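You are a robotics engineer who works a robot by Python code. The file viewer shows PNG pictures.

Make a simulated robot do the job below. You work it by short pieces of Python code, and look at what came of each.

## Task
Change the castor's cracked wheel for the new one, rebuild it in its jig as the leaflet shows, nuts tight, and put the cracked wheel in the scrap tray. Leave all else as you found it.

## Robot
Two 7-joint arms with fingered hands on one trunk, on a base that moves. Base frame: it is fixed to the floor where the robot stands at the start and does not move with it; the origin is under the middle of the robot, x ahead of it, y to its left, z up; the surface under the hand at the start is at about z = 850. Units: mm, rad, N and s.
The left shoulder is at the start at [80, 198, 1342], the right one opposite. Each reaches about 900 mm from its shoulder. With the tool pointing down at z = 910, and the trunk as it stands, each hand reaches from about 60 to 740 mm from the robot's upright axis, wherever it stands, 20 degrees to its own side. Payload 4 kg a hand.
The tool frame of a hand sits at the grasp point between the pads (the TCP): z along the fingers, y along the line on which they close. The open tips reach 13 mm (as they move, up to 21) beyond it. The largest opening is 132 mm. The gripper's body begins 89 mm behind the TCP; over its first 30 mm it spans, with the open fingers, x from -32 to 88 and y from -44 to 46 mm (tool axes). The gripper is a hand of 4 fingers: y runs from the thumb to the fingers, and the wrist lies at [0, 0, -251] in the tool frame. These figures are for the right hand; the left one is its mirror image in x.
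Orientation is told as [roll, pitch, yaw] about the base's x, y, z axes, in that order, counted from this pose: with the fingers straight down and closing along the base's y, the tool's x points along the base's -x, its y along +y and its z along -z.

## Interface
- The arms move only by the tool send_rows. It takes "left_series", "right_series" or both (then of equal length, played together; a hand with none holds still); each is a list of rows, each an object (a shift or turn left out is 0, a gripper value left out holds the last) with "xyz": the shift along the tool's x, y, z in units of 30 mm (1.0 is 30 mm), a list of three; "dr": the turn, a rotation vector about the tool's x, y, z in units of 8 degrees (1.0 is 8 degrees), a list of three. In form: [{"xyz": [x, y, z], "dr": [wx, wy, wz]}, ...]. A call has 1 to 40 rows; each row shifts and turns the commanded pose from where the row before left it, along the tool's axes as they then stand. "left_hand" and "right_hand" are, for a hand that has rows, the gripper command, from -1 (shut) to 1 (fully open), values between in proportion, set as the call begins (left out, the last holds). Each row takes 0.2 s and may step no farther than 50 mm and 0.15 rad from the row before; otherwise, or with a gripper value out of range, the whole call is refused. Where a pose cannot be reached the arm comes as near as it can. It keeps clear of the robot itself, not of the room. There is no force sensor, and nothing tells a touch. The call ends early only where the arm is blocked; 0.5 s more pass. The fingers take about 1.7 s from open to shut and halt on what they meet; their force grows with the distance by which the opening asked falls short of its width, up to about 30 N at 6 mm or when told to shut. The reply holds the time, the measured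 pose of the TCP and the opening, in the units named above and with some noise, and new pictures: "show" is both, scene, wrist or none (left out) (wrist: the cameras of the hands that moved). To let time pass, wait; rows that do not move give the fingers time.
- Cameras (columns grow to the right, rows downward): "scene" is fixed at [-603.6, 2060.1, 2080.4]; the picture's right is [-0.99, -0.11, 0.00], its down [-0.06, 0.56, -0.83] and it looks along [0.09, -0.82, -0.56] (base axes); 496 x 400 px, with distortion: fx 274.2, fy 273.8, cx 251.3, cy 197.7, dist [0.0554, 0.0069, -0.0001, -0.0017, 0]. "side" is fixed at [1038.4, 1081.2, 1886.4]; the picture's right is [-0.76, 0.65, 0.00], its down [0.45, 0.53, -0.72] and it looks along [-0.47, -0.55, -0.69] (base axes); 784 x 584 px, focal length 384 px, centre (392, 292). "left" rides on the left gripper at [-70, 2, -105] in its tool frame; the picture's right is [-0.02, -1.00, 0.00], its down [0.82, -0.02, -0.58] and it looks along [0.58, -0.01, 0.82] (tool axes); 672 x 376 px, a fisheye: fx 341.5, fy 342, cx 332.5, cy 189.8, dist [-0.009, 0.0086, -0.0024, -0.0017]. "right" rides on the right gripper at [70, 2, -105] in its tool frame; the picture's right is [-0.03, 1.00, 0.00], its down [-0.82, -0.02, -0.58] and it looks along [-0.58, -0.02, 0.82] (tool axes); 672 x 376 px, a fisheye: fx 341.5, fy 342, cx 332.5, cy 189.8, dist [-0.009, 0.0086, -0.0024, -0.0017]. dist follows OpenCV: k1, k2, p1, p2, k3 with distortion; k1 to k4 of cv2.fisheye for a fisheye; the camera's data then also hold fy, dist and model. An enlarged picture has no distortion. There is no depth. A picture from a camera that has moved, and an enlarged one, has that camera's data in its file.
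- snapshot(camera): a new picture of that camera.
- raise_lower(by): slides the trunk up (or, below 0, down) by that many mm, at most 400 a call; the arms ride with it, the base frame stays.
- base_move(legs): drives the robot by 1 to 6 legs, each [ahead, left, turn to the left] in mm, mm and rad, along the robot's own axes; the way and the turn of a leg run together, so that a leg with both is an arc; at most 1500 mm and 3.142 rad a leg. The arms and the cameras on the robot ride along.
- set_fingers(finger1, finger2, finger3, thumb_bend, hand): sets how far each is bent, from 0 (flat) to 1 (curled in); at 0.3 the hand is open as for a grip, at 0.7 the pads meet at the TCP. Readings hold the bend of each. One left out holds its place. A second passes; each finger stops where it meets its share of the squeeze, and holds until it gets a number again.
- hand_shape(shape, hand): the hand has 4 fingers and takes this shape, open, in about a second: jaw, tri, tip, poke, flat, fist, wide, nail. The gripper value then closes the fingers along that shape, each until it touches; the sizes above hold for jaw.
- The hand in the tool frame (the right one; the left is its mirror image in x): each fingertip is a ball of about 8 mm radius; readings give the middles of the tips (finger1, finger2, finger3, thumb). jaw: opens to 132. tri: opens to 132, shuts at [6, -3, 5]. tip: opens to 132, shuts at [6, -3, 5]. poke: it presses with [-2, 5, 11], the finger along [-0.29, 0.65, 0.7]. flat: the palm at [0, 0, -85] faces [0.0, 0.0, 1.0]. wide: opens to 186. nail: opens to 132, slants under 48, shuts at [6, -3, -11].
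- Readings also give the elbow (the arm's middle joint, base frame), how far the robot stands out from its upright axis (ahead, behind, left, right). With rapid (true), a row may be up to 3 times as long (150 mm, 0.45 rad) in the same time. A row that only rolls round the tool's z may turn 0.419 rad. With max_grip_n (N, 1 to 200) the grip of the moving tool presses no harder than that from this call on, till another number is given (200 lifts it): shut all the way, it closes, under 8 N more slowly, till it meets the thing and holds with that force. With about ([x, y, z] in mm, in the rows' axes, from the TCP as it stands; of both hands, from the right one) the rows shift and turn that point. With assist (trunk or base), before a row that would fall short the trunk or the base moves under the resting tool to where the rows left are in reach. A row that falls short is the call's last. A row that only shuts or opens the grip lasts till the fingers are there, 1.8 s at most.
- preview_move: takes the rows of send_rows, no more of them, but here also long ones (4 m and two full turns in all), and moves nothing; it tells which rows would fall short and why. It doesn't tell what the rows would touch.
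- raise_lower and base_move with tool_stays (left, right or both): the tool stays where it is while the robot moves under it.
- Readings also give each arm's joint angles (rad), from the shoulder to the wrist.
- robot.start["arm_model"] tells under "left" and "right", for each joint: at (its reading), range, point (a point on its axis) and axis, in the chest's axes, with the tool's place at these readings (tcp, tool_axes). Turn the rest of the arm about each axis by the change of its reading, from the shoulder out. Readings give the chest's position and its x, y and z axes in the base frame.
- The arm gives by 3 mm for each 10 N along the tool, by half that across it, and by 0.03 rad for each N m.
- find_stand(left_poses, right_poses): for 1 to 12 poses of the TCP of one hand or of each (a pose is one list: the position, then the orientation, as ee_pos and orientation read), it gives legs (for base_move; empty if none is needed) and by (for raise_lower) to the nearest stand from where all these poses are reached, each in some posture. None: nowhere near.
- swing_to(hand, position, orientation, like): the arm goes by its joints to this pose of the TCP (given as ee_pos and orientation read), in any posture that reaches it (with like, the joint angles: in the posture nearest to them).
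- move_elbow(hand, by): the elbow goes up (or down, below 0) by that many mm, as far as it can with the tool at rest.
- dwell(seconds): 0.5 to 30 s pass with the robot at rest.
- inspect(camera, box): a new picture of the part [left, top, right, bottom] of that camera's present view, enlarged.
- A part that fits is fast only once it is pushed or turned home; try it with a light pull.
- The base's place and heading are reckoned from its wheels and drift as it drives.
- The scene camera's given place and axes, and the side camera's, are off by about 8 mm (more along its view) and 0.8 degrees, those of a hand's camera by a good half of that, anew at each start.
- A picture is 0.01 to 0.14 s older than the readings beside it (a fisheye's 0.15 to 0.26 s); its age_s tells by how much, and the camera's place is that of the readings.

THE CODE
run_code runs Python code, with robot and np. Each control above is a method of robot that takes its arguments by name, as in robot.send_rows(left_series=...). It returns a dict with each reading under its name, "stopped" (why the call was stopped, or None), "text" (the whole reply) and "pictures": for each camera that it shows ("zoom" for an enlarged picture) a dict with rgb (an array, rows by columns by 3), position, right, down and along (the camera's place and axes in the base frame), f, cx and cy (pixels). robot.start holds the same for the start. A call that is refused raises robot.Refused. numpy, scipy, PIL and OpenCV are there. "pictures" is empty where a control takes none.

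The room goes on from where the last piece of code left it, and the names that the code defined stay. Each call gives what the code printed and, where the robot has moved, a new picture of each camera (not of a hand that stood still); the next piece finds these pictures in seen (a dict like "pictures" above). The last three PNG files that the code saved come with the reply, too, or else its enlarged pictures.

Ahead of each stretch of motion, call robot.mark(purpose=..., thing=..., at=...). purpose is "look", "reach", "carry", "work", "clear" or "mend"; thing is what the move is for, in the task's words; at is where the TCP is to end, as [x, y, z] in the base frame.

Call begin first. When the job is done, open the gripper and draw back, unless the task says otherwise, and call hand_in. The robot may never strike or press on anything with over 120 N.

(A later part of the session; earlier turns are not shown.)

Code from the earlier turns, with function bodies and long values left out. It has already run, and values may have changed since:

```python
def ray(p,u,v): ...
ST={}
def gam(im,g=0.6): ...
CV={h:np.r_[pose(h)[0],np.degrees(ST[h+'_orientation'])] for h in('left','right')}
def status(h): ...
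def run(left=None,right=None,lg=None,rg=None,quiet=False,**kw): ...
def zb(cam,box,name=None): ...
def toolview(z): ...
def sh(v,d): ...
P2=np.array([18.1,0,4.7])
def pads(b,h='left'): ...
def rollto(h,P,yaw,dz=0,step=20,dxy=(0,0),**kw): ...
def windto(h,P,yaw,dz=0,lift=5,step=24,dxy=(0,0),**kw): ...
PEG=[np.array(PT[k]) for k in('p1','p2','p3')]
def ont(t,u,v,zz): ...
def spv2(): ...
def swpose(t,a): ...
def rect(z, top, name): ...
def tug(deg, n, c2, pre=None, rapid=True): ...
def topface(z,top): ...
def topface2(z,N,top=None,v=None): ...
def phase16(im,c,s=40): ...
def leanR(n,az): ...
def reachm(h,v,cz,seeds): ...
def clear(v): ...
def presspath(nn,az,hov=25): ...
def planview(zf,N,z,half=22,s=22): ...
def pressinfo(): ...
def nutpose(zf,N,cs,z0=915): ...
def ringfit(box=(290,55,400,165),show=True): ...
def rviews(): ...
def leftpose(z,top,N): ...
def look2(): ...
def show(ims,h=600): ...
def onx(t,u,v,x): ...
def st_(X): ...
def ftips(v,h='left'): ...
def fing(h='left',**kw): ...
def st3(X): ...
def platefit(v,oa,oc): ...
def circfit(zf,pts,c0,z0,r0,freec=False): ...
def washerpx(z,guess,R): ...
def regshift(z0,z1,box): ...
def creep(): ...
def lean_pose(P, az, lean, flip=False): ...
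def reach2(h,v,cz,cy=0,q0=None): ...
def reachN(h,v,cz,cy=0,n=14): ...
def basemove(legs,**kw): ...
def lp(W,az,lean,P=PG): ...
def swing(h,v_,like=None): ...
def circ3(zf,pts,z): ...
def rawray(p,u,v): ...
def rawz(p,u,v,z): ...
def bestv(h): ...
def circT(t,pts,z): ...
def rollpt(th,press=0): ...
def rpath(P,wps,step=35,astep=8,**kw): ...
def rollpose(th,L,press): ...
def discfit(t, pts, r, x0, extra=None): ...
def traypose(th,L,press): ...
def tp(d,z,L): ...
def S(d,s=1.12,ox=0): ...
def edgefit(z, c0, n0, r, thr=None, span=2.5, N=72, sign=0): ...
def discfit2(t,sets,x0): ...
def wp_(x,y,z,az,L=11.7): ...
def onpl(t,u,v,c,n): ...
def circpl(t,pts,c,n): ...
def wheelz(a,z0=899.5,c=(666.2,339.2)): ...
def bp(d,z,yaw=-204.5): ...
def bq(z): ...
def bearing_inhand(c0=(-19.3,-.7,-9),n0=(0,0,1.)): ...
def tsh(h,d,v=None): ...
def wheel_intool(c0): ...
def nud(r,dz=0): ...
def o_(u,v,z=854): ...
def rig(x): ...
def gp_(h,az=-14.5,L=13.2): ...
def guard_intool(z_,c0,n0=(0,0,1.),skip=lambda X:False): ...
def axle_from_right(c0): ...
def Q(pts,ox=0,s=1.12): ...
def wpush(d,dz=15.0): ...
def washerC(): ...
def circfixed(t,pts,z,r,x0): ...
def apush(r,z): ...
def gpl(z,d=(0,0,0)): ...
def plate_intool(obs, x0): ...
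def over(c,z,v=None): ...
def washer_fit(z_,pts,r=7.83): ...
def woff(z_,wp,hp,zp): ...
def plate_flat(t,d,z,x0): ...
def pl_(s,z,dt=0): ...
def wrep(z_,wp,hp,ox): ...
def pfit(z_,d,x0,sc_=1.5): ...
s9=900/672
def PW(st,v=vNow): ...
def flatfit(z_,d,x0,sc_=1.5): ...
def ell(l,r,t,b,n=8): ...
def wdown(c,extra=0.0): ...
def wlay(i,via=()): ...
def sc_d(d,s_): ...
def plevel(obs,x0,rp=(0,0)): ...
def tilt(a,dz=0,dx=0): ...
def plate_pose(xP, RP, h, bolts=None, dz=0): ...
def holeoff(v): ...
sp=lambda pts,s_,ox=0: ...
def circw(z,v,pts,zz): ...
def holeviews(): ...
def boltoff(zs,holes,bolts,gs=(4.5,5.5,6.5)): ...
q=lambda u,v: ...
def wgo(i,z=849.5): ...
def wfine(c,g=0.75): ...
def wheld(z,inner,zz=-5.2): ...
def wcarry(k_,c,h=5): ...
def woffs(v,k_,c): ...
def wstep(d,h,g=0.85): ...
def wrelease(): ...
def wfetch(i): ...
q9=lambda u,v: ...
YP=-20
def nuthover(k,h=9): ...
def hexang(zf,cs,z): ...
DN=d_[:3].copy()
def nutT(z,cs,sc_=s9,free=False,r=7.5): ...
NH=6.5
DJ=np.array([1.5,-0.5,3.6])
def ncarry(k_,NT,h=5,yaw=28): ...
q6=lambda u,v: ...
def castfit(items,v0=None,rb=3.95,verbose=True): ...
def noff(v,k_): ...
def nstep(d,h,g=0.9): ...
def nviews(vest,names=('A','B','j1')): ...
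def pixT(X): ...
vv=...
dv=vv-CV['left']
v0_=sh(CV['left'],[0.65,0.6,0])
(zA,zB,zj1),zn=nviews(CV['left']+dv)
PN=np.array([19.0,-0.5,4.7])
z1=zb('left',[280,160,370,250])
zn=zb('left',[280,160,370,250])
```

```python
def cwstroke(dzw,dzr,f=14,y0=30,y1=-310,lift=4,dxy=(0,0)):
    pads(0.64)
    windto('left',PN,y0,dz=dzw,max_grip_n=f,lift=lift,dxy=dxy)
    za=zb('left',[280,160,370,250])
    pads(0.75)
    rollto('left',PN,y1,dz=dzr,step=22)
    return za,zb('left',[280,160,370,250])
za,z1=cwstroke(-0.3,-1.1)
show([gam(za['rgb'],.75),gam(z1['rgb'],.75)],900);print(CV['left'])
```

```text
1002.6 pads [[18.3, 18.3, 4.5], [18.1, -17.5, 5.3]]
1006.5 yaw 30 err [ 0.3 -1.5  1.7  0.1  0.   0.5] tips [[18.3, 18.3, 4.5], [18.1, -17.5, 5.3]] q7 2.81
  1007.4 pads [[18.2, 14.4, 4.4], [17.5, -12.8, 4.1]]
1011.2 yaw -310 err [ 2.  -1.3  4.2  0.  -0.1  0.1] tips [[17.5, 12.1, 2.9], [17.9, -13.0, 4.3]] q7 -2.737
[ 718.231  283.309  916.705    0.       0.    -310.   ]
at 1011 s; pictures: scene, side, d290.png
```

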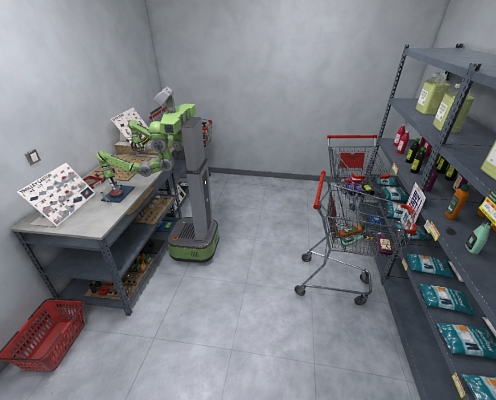

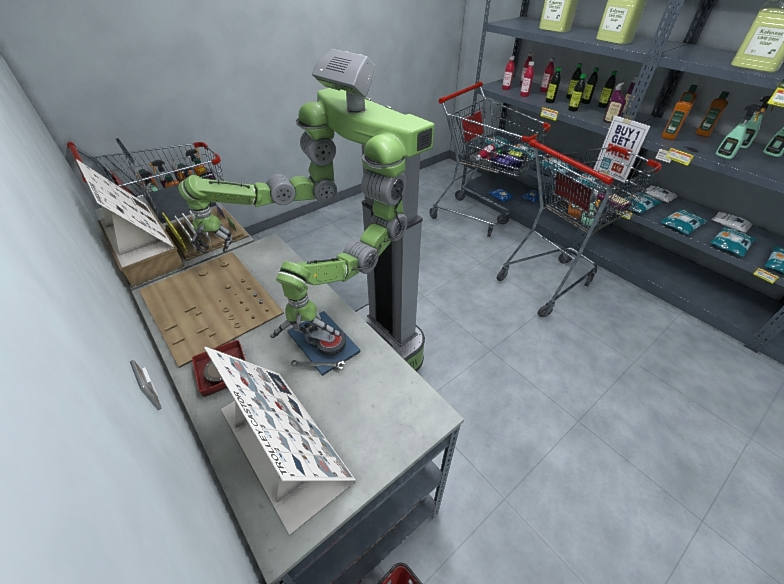

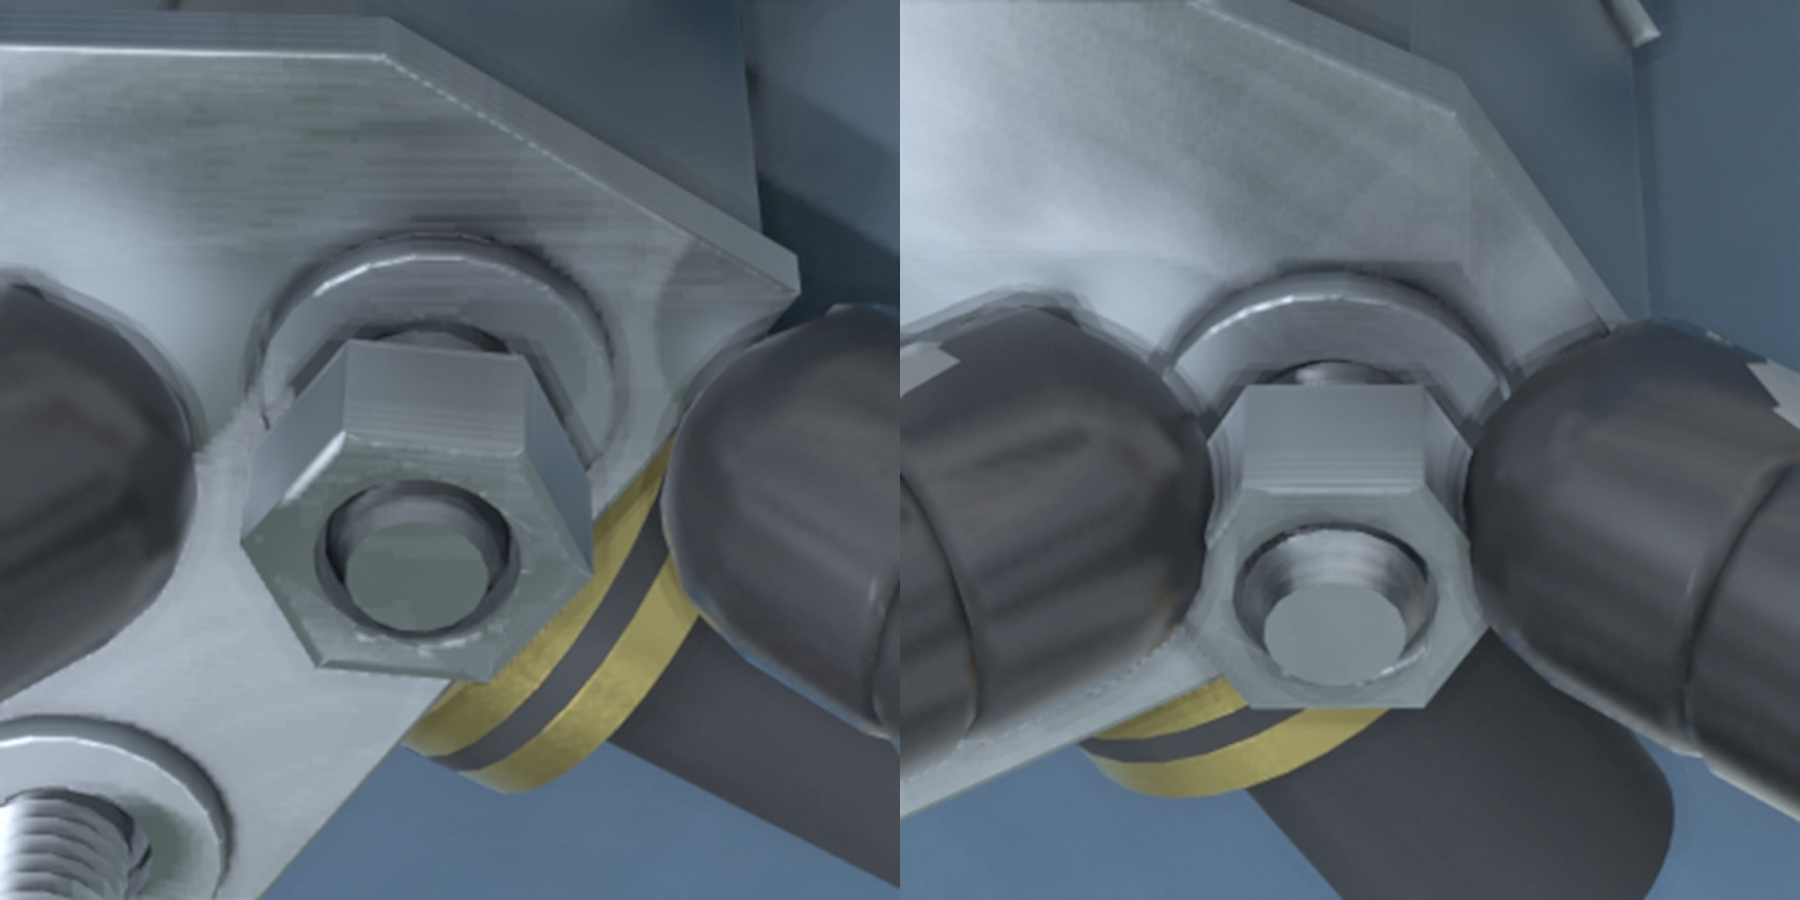

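```python
import inspect as _ins
print(CV['left'],status('left'));print(PN,P2,DN,YP,DJ,NH,PEG)
z=zb('left',[280,160,370,250]);s_=robot.snapshot(camera='left')['pictures']['left']
show([gam(z['rgb'],.75),s_['rgb']],620)
```

```text
[ 718.231  283.309  916.705    0.       0.    -310.   ] l cmd [ 718.2  283.3  916.7    0.     0.  -310. ] err [ 1.97 -1.31  4.19  0.   -0.11  0.08] camerr [ 3.23 -1.95  2.02 -0.03 -0.23  0.02] w 195.2 q [0.218, -0.155, 1.237, 0.988, 1.316, -2.883, -2.737] chestz 1271.1
[19.  -0.5  4.7] [18.1  0.   4.7] [ 0.528 -3.097  1.814] -20 [ 1.5 -0.5  3.6] 6.5 [array([750.837,  41.503, 869.332]), array([749.744,  -8.239, 869.096]), array([748.407, -58.284, 868.893])]
at 1011 s; pictures: d291.png
```

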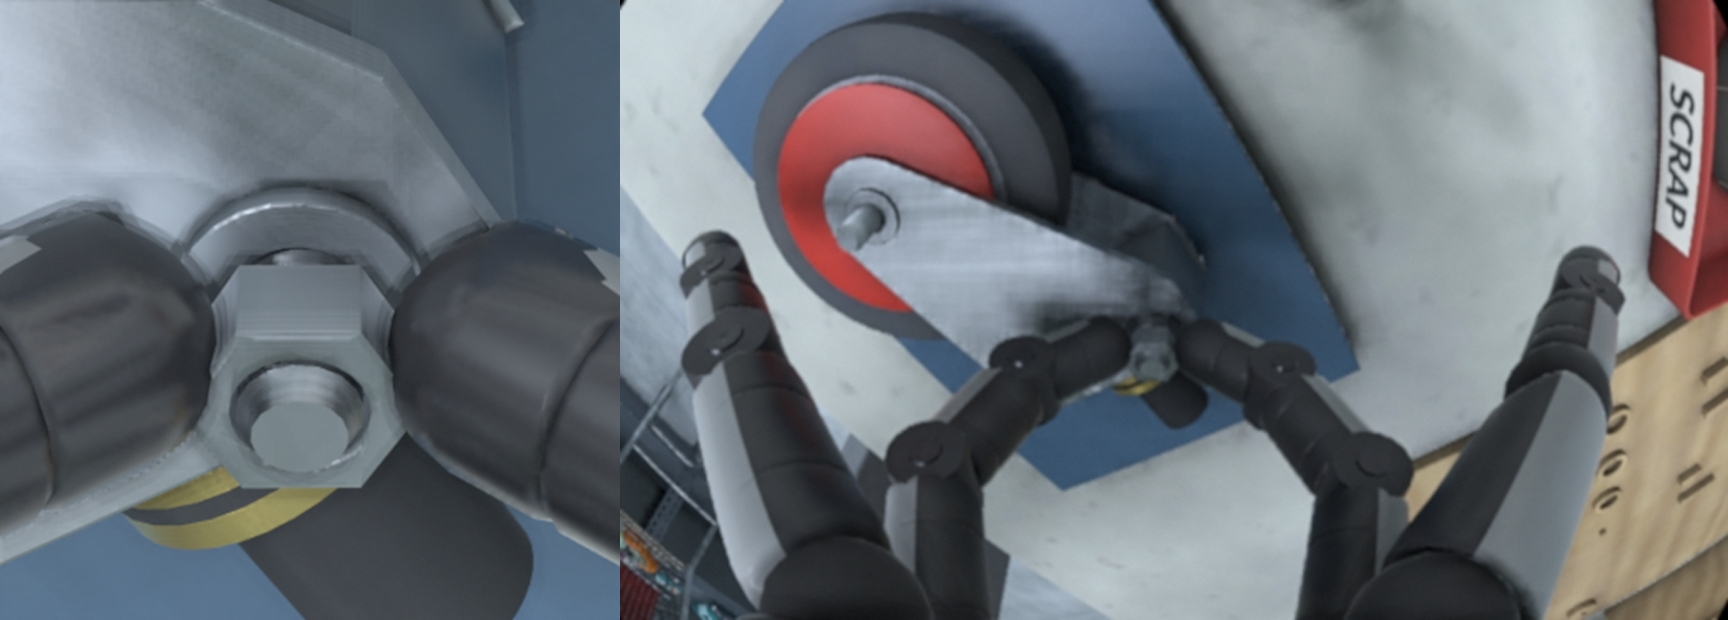

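```python
robot.mark(purpose='work',thing='run nut down bolt C',at=[718,283,915.7])
za,zc=cwstroke(-0.6,-0.5,f=16,y0=20,y1=-310)
show([gam(za['rgb'],.75),gam(zc['rgb'],.75)],900)
```

```text
1012.3 pads [[18.7, 17.0, 3.1], [18.1, -18.9, 5.5]]
1015.9 yaw 20 err [ 2.4 -1.6  4.1 -0.1  0.   0.6] tips [[18.3, 17.8, 5.7], [17.6, -17.3, 5.1]] q7 2.709
  1017.0 pads [[18.4, 13.0, 4.3], [17.7, -11.4, 3.6]]
1020.6 yaw -310 err [ 2.1 -1.6  3.4  0.2  0.2  0.2] tips [[17.8, 13.3, 3.4], [17.7, -11.4, 3.6]] q7 -2.73
at 1021 s; pictures: scene, side, d292.png
```

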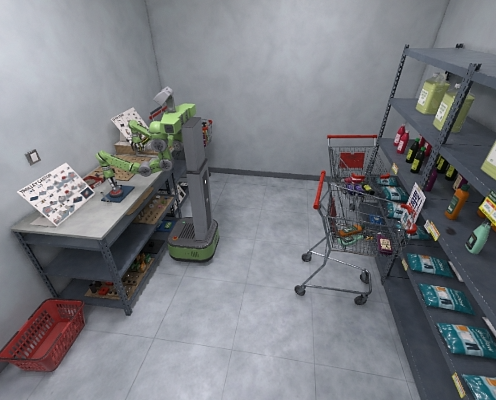

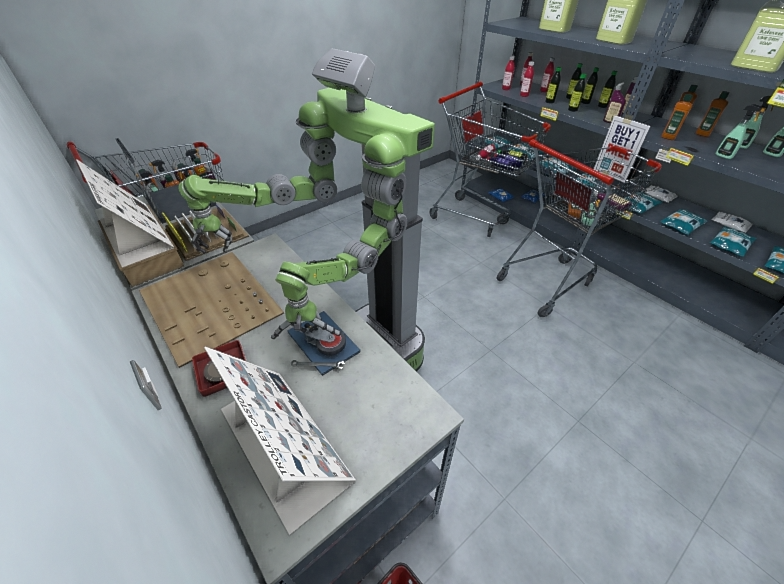

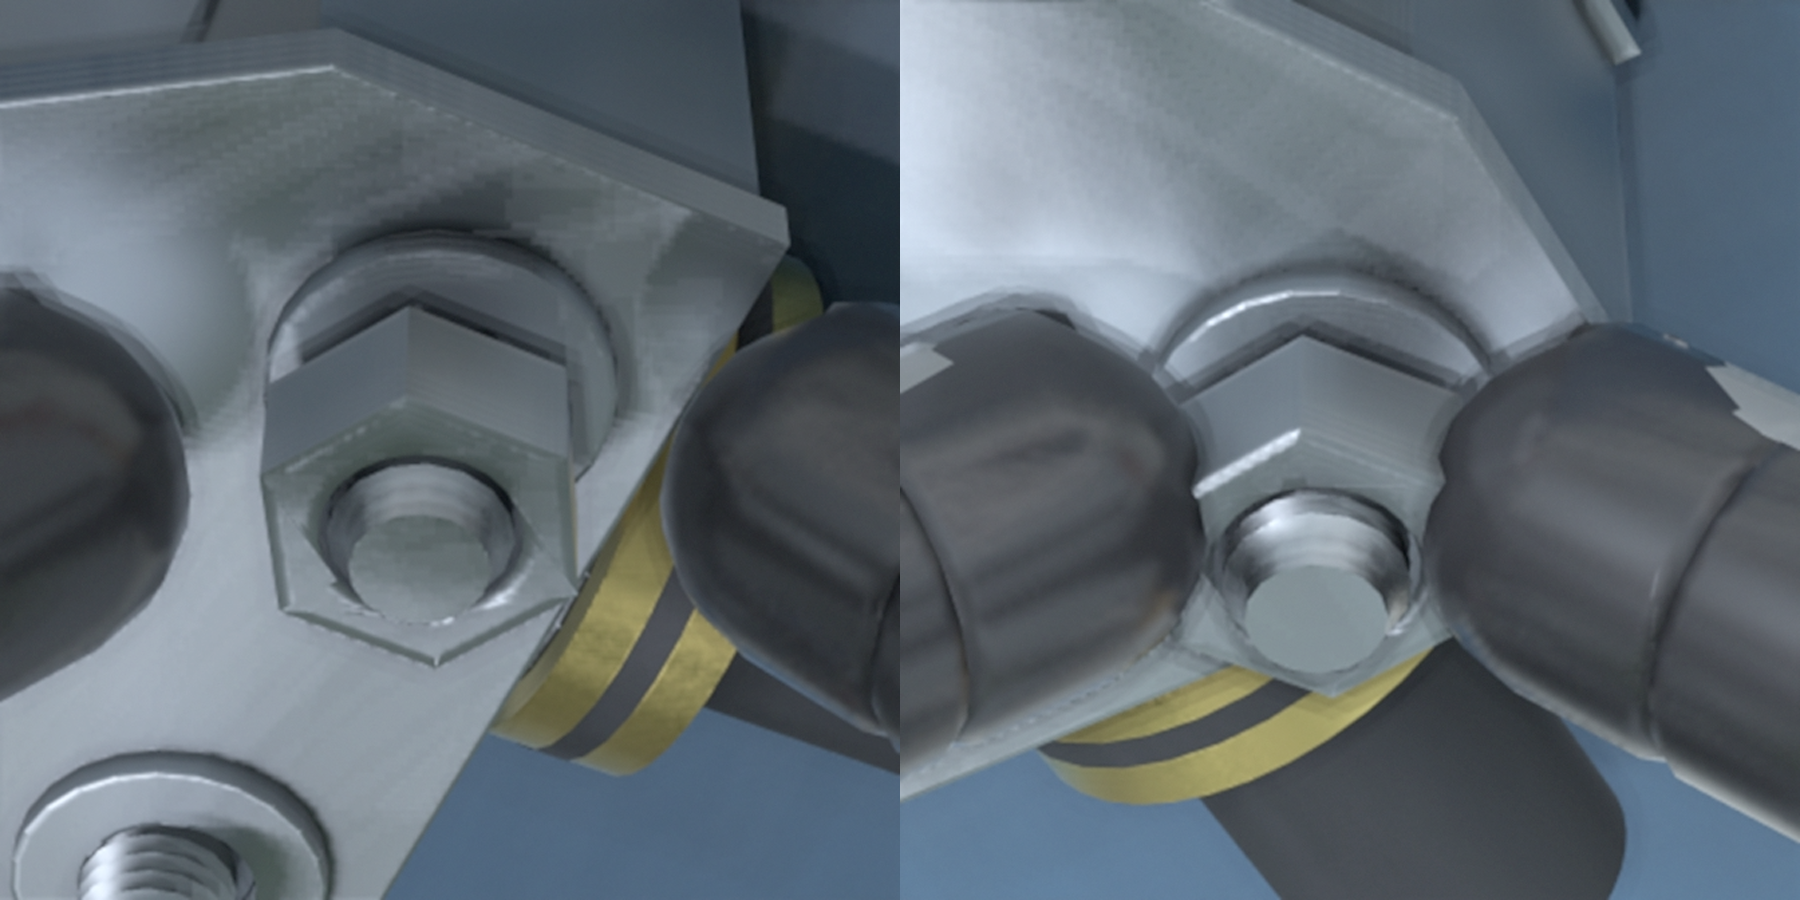

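```python
za,zc=cwstroke(-0.3,-0.2,f=20,y0=-10,y1=-310)
show([gam(za['rgb'],.75),gam(zc['rgb'],.75)],900)
```

```text
1021.8 pads [[17.8, 15.8, 5.4], [17.7, -17.7, 4.2]]
1025.3 yaw -10 err [ 0.6 -1.5  4.8 -0.3  0.2  0.5] tips [[18.2, 16.6, 4.7], [17.7, -17.7, 4.2]] q7 2.234
  1026.5 pads [[18.3, 14.8, 2.6], [17.7, -11.1, 2.8]]
1030.0 yaw -310 err [ 2.9 -2.   4.4  0.1 -0.2  0.2] tips [[18.3, 14.8, 2.6], [17.7, -11.1, 2.8]] q7 -2.81
at 1030 s; pictures: scene, side, d293.png
```

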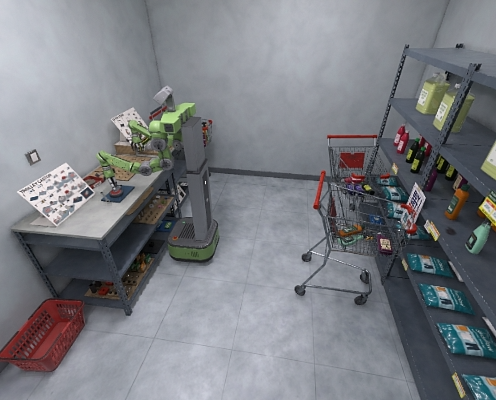

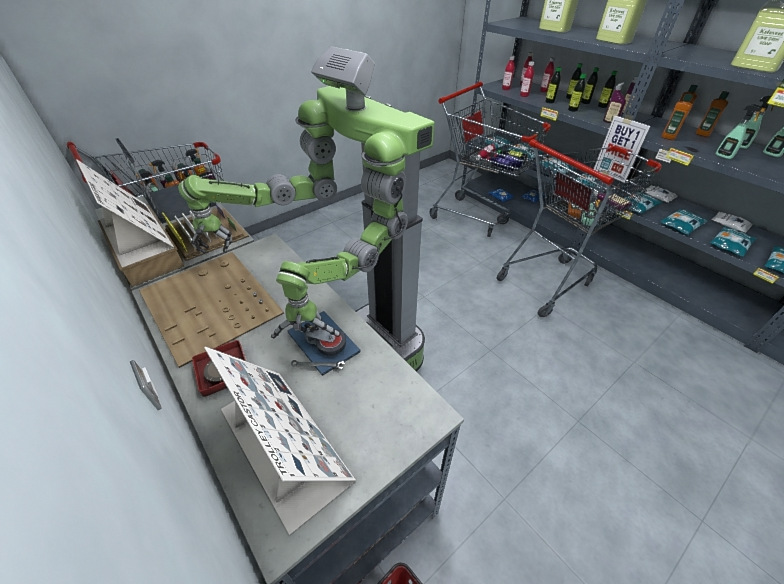

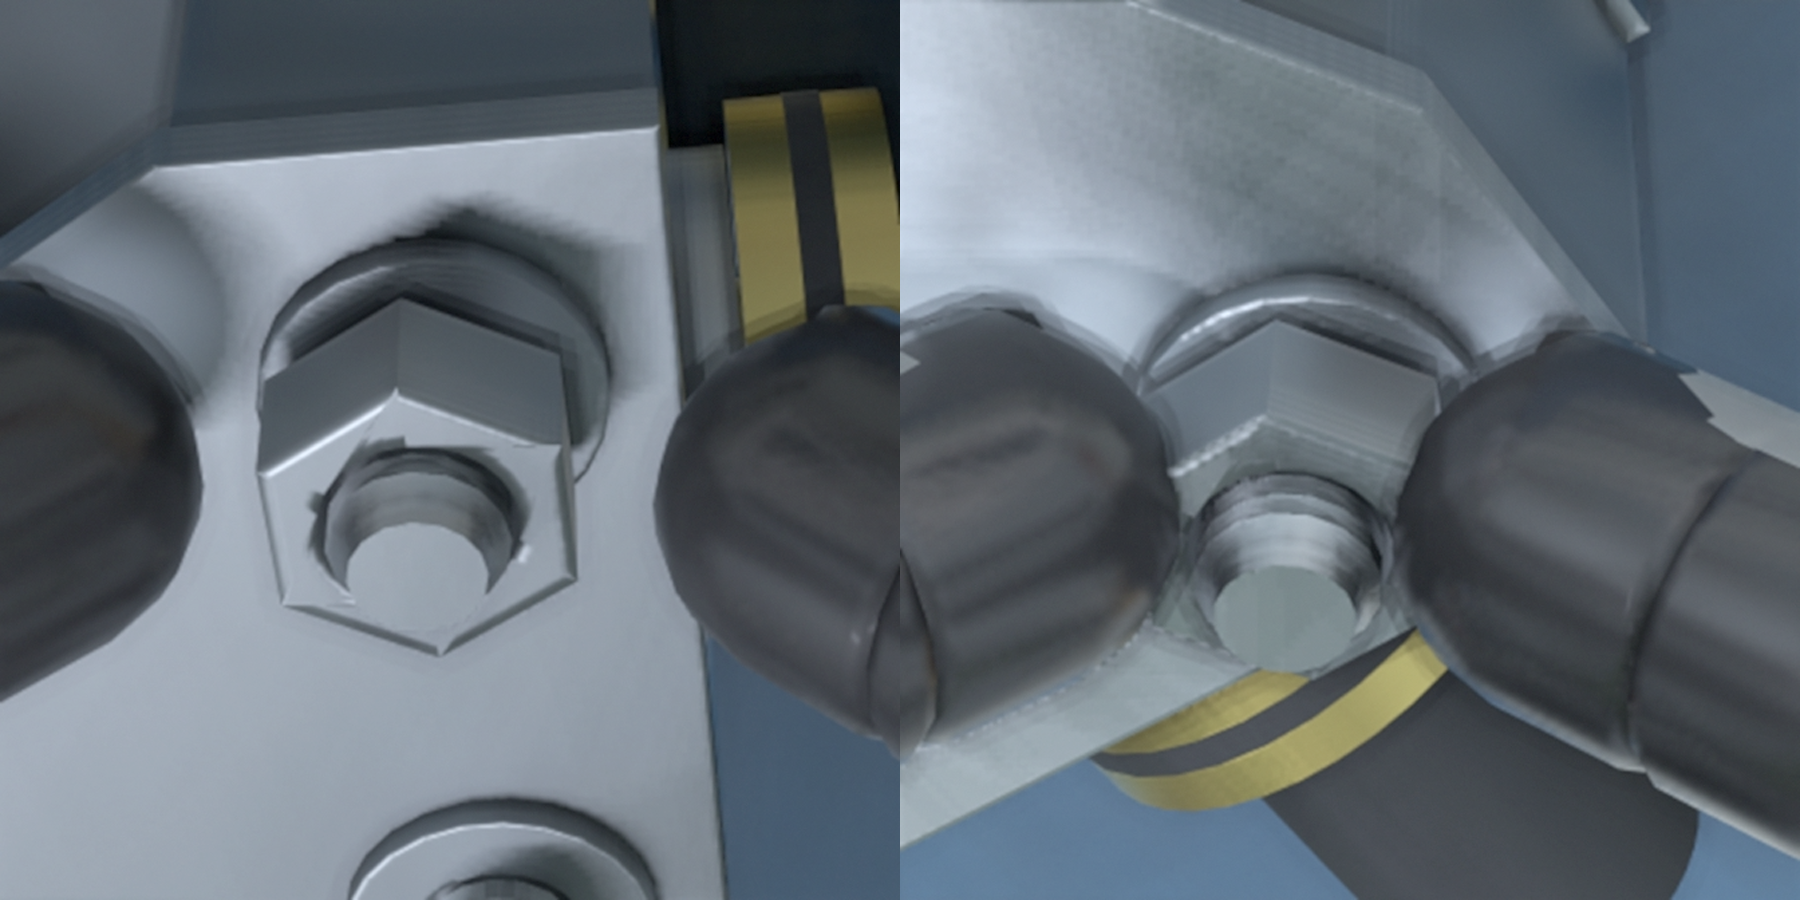

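```python
za,zc=cwstroke(-0.2,-0.2,f=20,y0=-10,y1=-300)
show([gam(za['rgb'],.75),gam(zc['rgb'],.75)],900)
```

```text
1031.3 pads [[17.2, 15.5, 4.9], [18.0, -17.3, 5.6]]
1035.0 yaw -10 err [ 0.5 -1.9  4.6  0.  -0.1  0.5] tips [[18.5, 17.5, 4.4], [18.0, -17.3, 5.6]] q7 2.115
  1036.2 pads [[17.7, 13.8, 3.5], [17.8, -10.7, 3.2]]
1039.4 yaw -300 err [ 0.8 -2.6  6.2  0.1  0.1  0.2] tips [[17.7, 13.8, 3.5], [17.8, -10.2, 1.9]] q7 -2.562
at 1039 s; pictures: scene, left, side, d294.png
```

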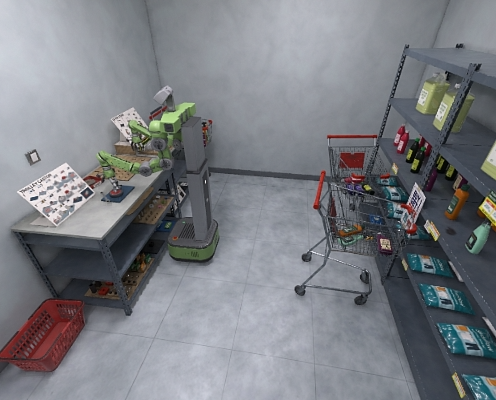

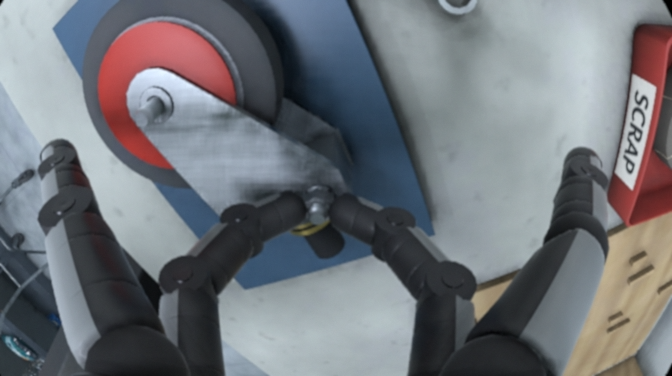

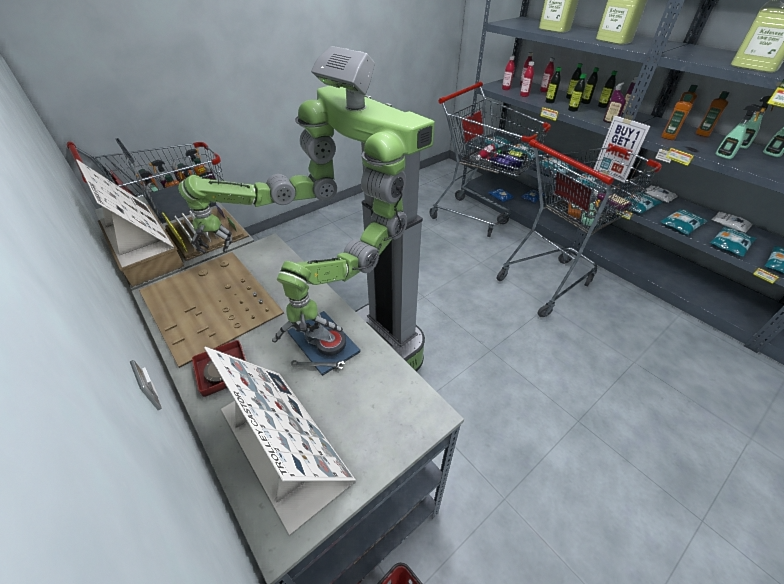

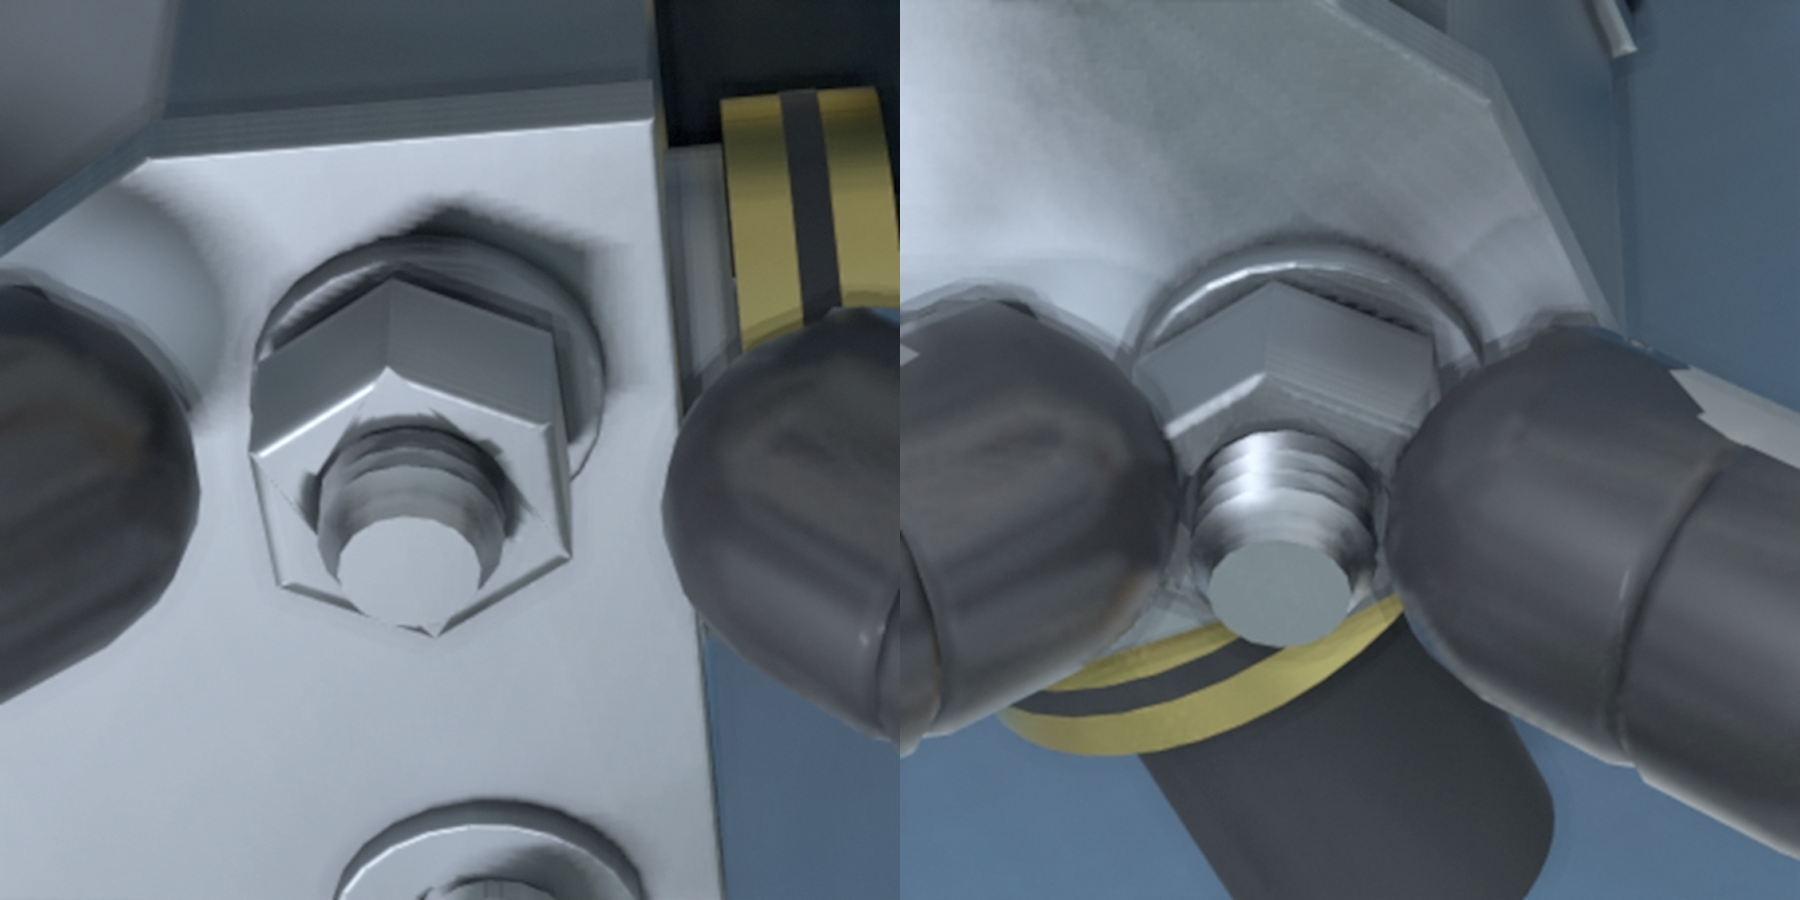

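```python
def nutdrop(z,cs,bt,sc_=s9,r=7.5):
    # depth of nut top below bolt top, from one picture (tool z vertical)
    x=nutT(z,cs,sc_=sc_,r=r);t=toolview(z);d=ray(t,bt[0]/sc_,bt[1]/sc_);p=t['position']
    s=((x[:2]-p[:2])@d[:2])/(d[:2]@d[:2]);X=p+s*d
    print('bolt top in tool',X.round(2),'nut top below bolt top',round(x[2]-X[2],2));return x[2]-X[2]
nutdrop(za,[(388,368),(546,426),(570,557),(435,635),(281,585),(251,457)],(410,571))
```

```text
nut top in tool [21.1   0.37  7.66] ang -8.9 tilt [0. 0.] res 0.12
bolt top in tool [21.1   0.31  3.28] nut top below bolt top 4.37
at 1039 s; pictures: none, as the robot has not moved
```

```python
pads(0.63);robot.dwell(seconds=0.5)
zn=zb('left',[290,165,350,225]);show([gam(zn['rgb'],.75)],1008)
```

```text
1040.6 pads [[17.4, 20.3, 4.9], [16.7, -19.7, 5.0]]
at 1041 s; pictures: scene, side, d295.png
```

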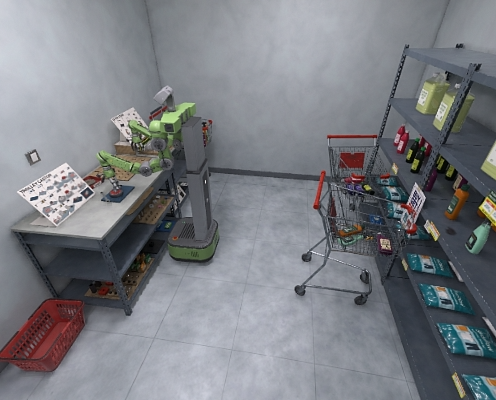

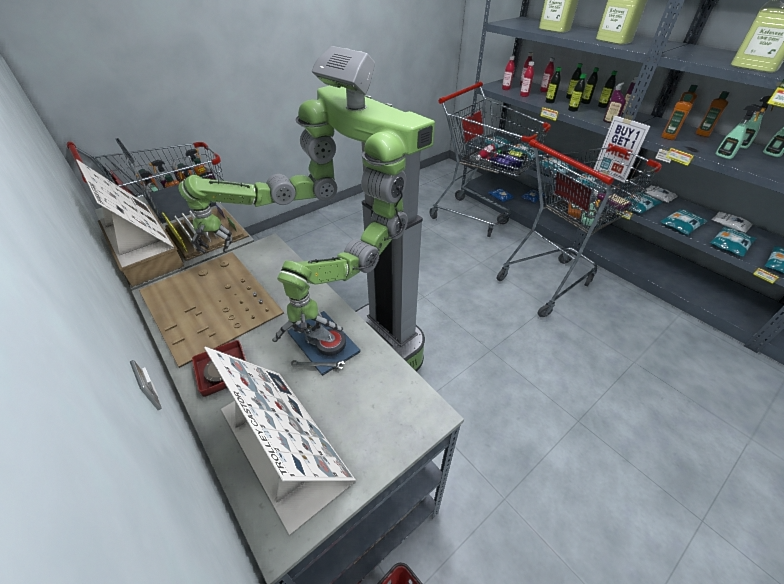

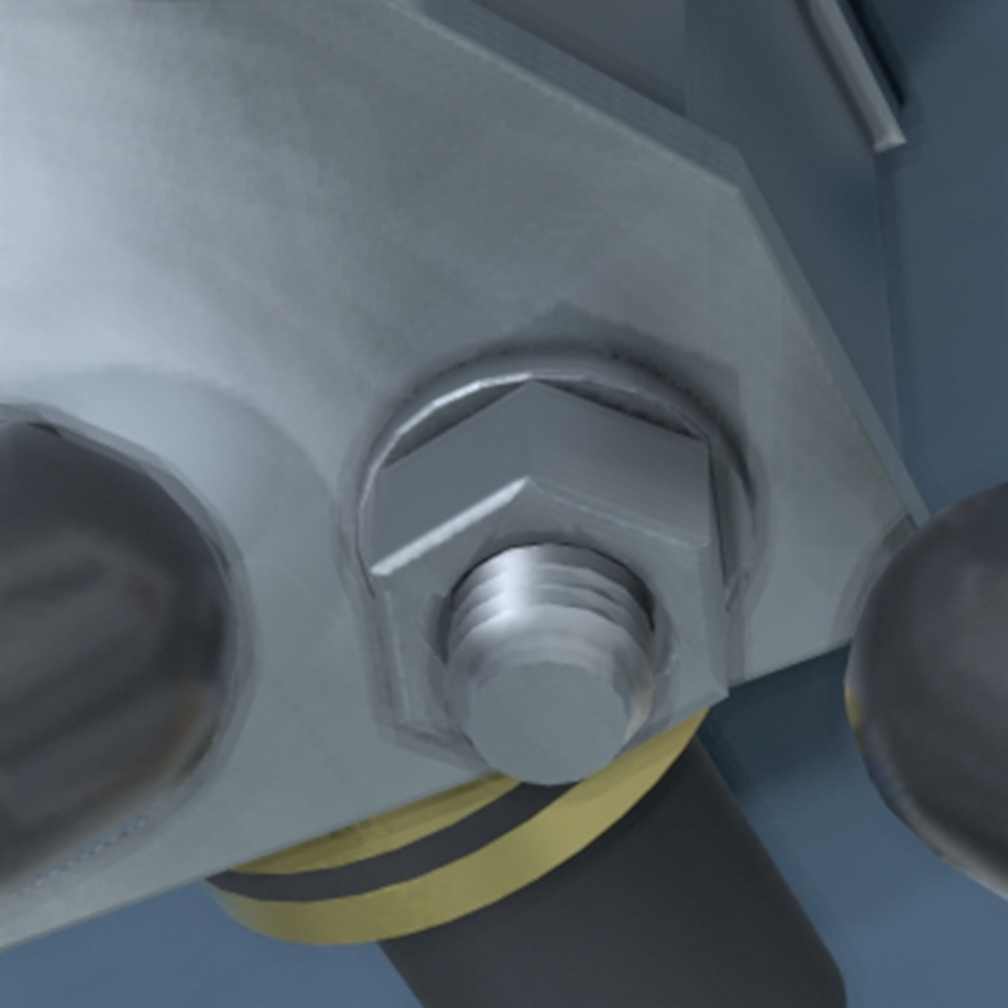

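```python
nutdrop(zn,[(526,478),(702,542),(728,694),(403,724),(371,573)],(548,723),sc_=1.5)
t=toolview(zn)
for uv in [(533,381),(708,443),(378,473)]:
    print(uv,[ont(t,uv[0]/1.5,uv[1]/1.5,z_).round(2) for z_ in (14,)])
print(zn['rgb'].shape)
import glob,os
fs=sorted(glob.glob('/workdir/runs/start0/d*.png'));print(len(fs))
```

```text
nut top in tool [19.12 -1.01  8.17] ang -8.6 tilt [0. 0.] res 0.11
bolt top in tool [19.12 -1.03  2.74] nut top below bolt top 5.43
(533, 381) [array([11.17, -0.05, 14.  ])]
(708, 443) [array([13.93, -7.  , 14.  ])]
(378, 473) [array([15.8 ,  6.06, 14.  ])]
(672, 672, 3)
296
at 1041 s; pictures: none, as the robot has not moved
```

```python
windto('left',PN,-112,dz=0,max_grip_n=20,lift=4)
za=zb('left',[280,160,370,250])
pads(0.75)
rollto('left',PN,-240,dz=0,step=18)
zc=zb('left',[280,160,370,250])
show([gam(za['rgb'],.75),gam(zc['rgb'],.75)],900)
```

```text
1043.5 yaw -112 err [ 1.5 -2.9  5.5 -0.1  0.1  0.4] tips [[18.0, 19.8, 5.1], [16.7, -19.7, 5.0]] q7 0.552
  1044.6 pads [[18.5, 9.3, 2.2], [17.5, -14.4, 3.8]]
1046.7 yaw -240 err [ 1.5 -1.1  4.4  0.   0.1 -0.1] tips [[18.5, 9.3, 2.2], [18.0, -14.4, 2.7]] q7 -1.578
at 1047 s; pictures: scene, left, side, d296.png
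```

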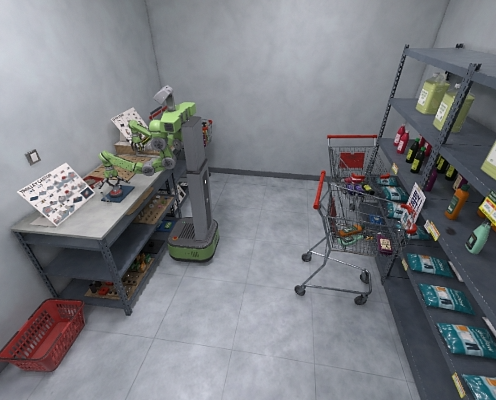

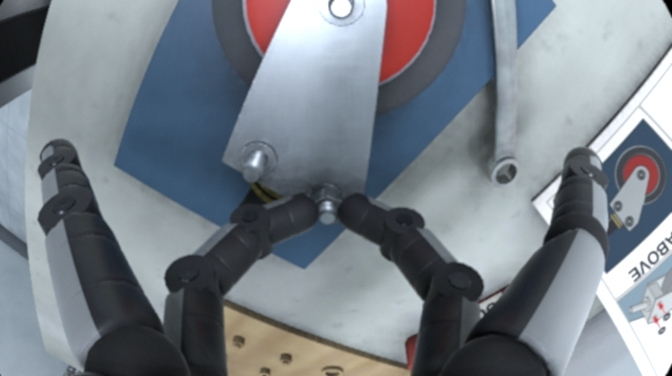

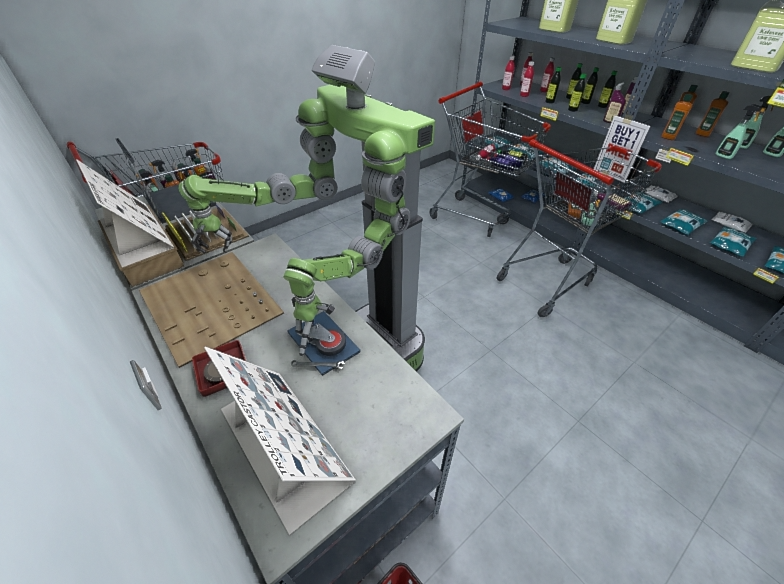

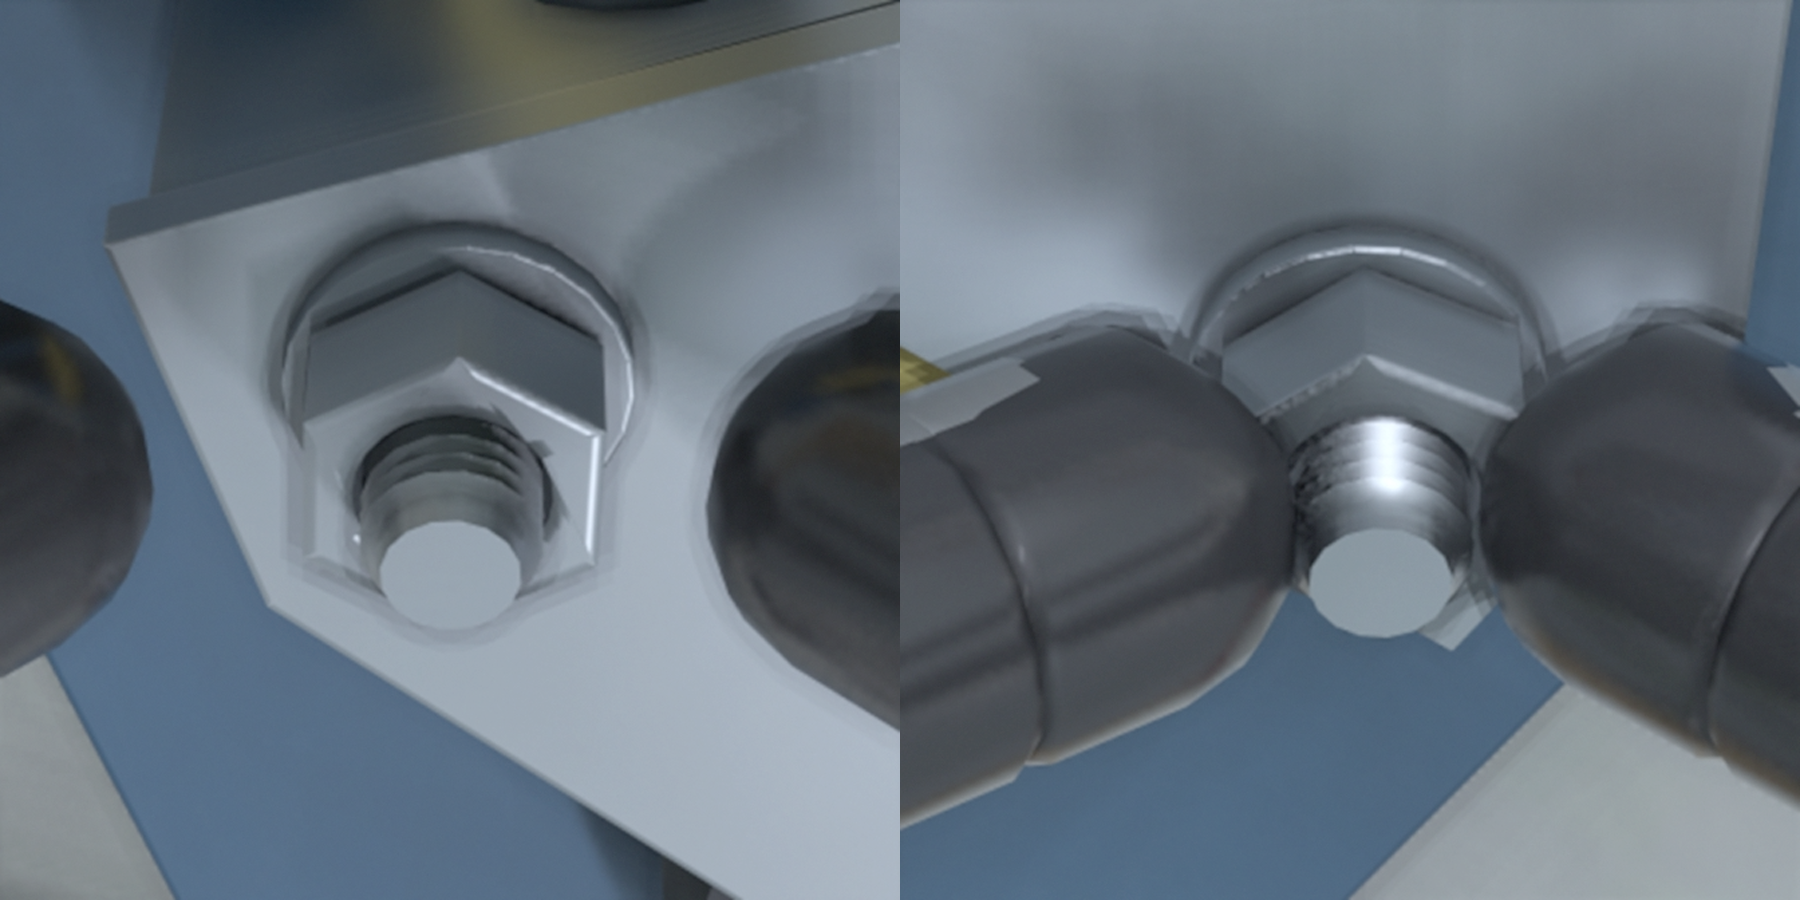

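```python
rollto('left',PN,-275,dz=0,step=12);robot.dwell(seconds=0.5)
zd=zb('left',[280,160,370,250])
show([gam(zc['rgb'],.75),gam(zd['rgb'],.75)],900)
```

```text
1047.9 yaw -275 err [ 0.3 -1.   8.  -0.1  0.3  0.1] tips [[18.5, 9.3, 2.2], [18.2, -11.9, 2.1]] q7 -2.149
at 1048 s; pictures: scene, left, side, d297.png
```

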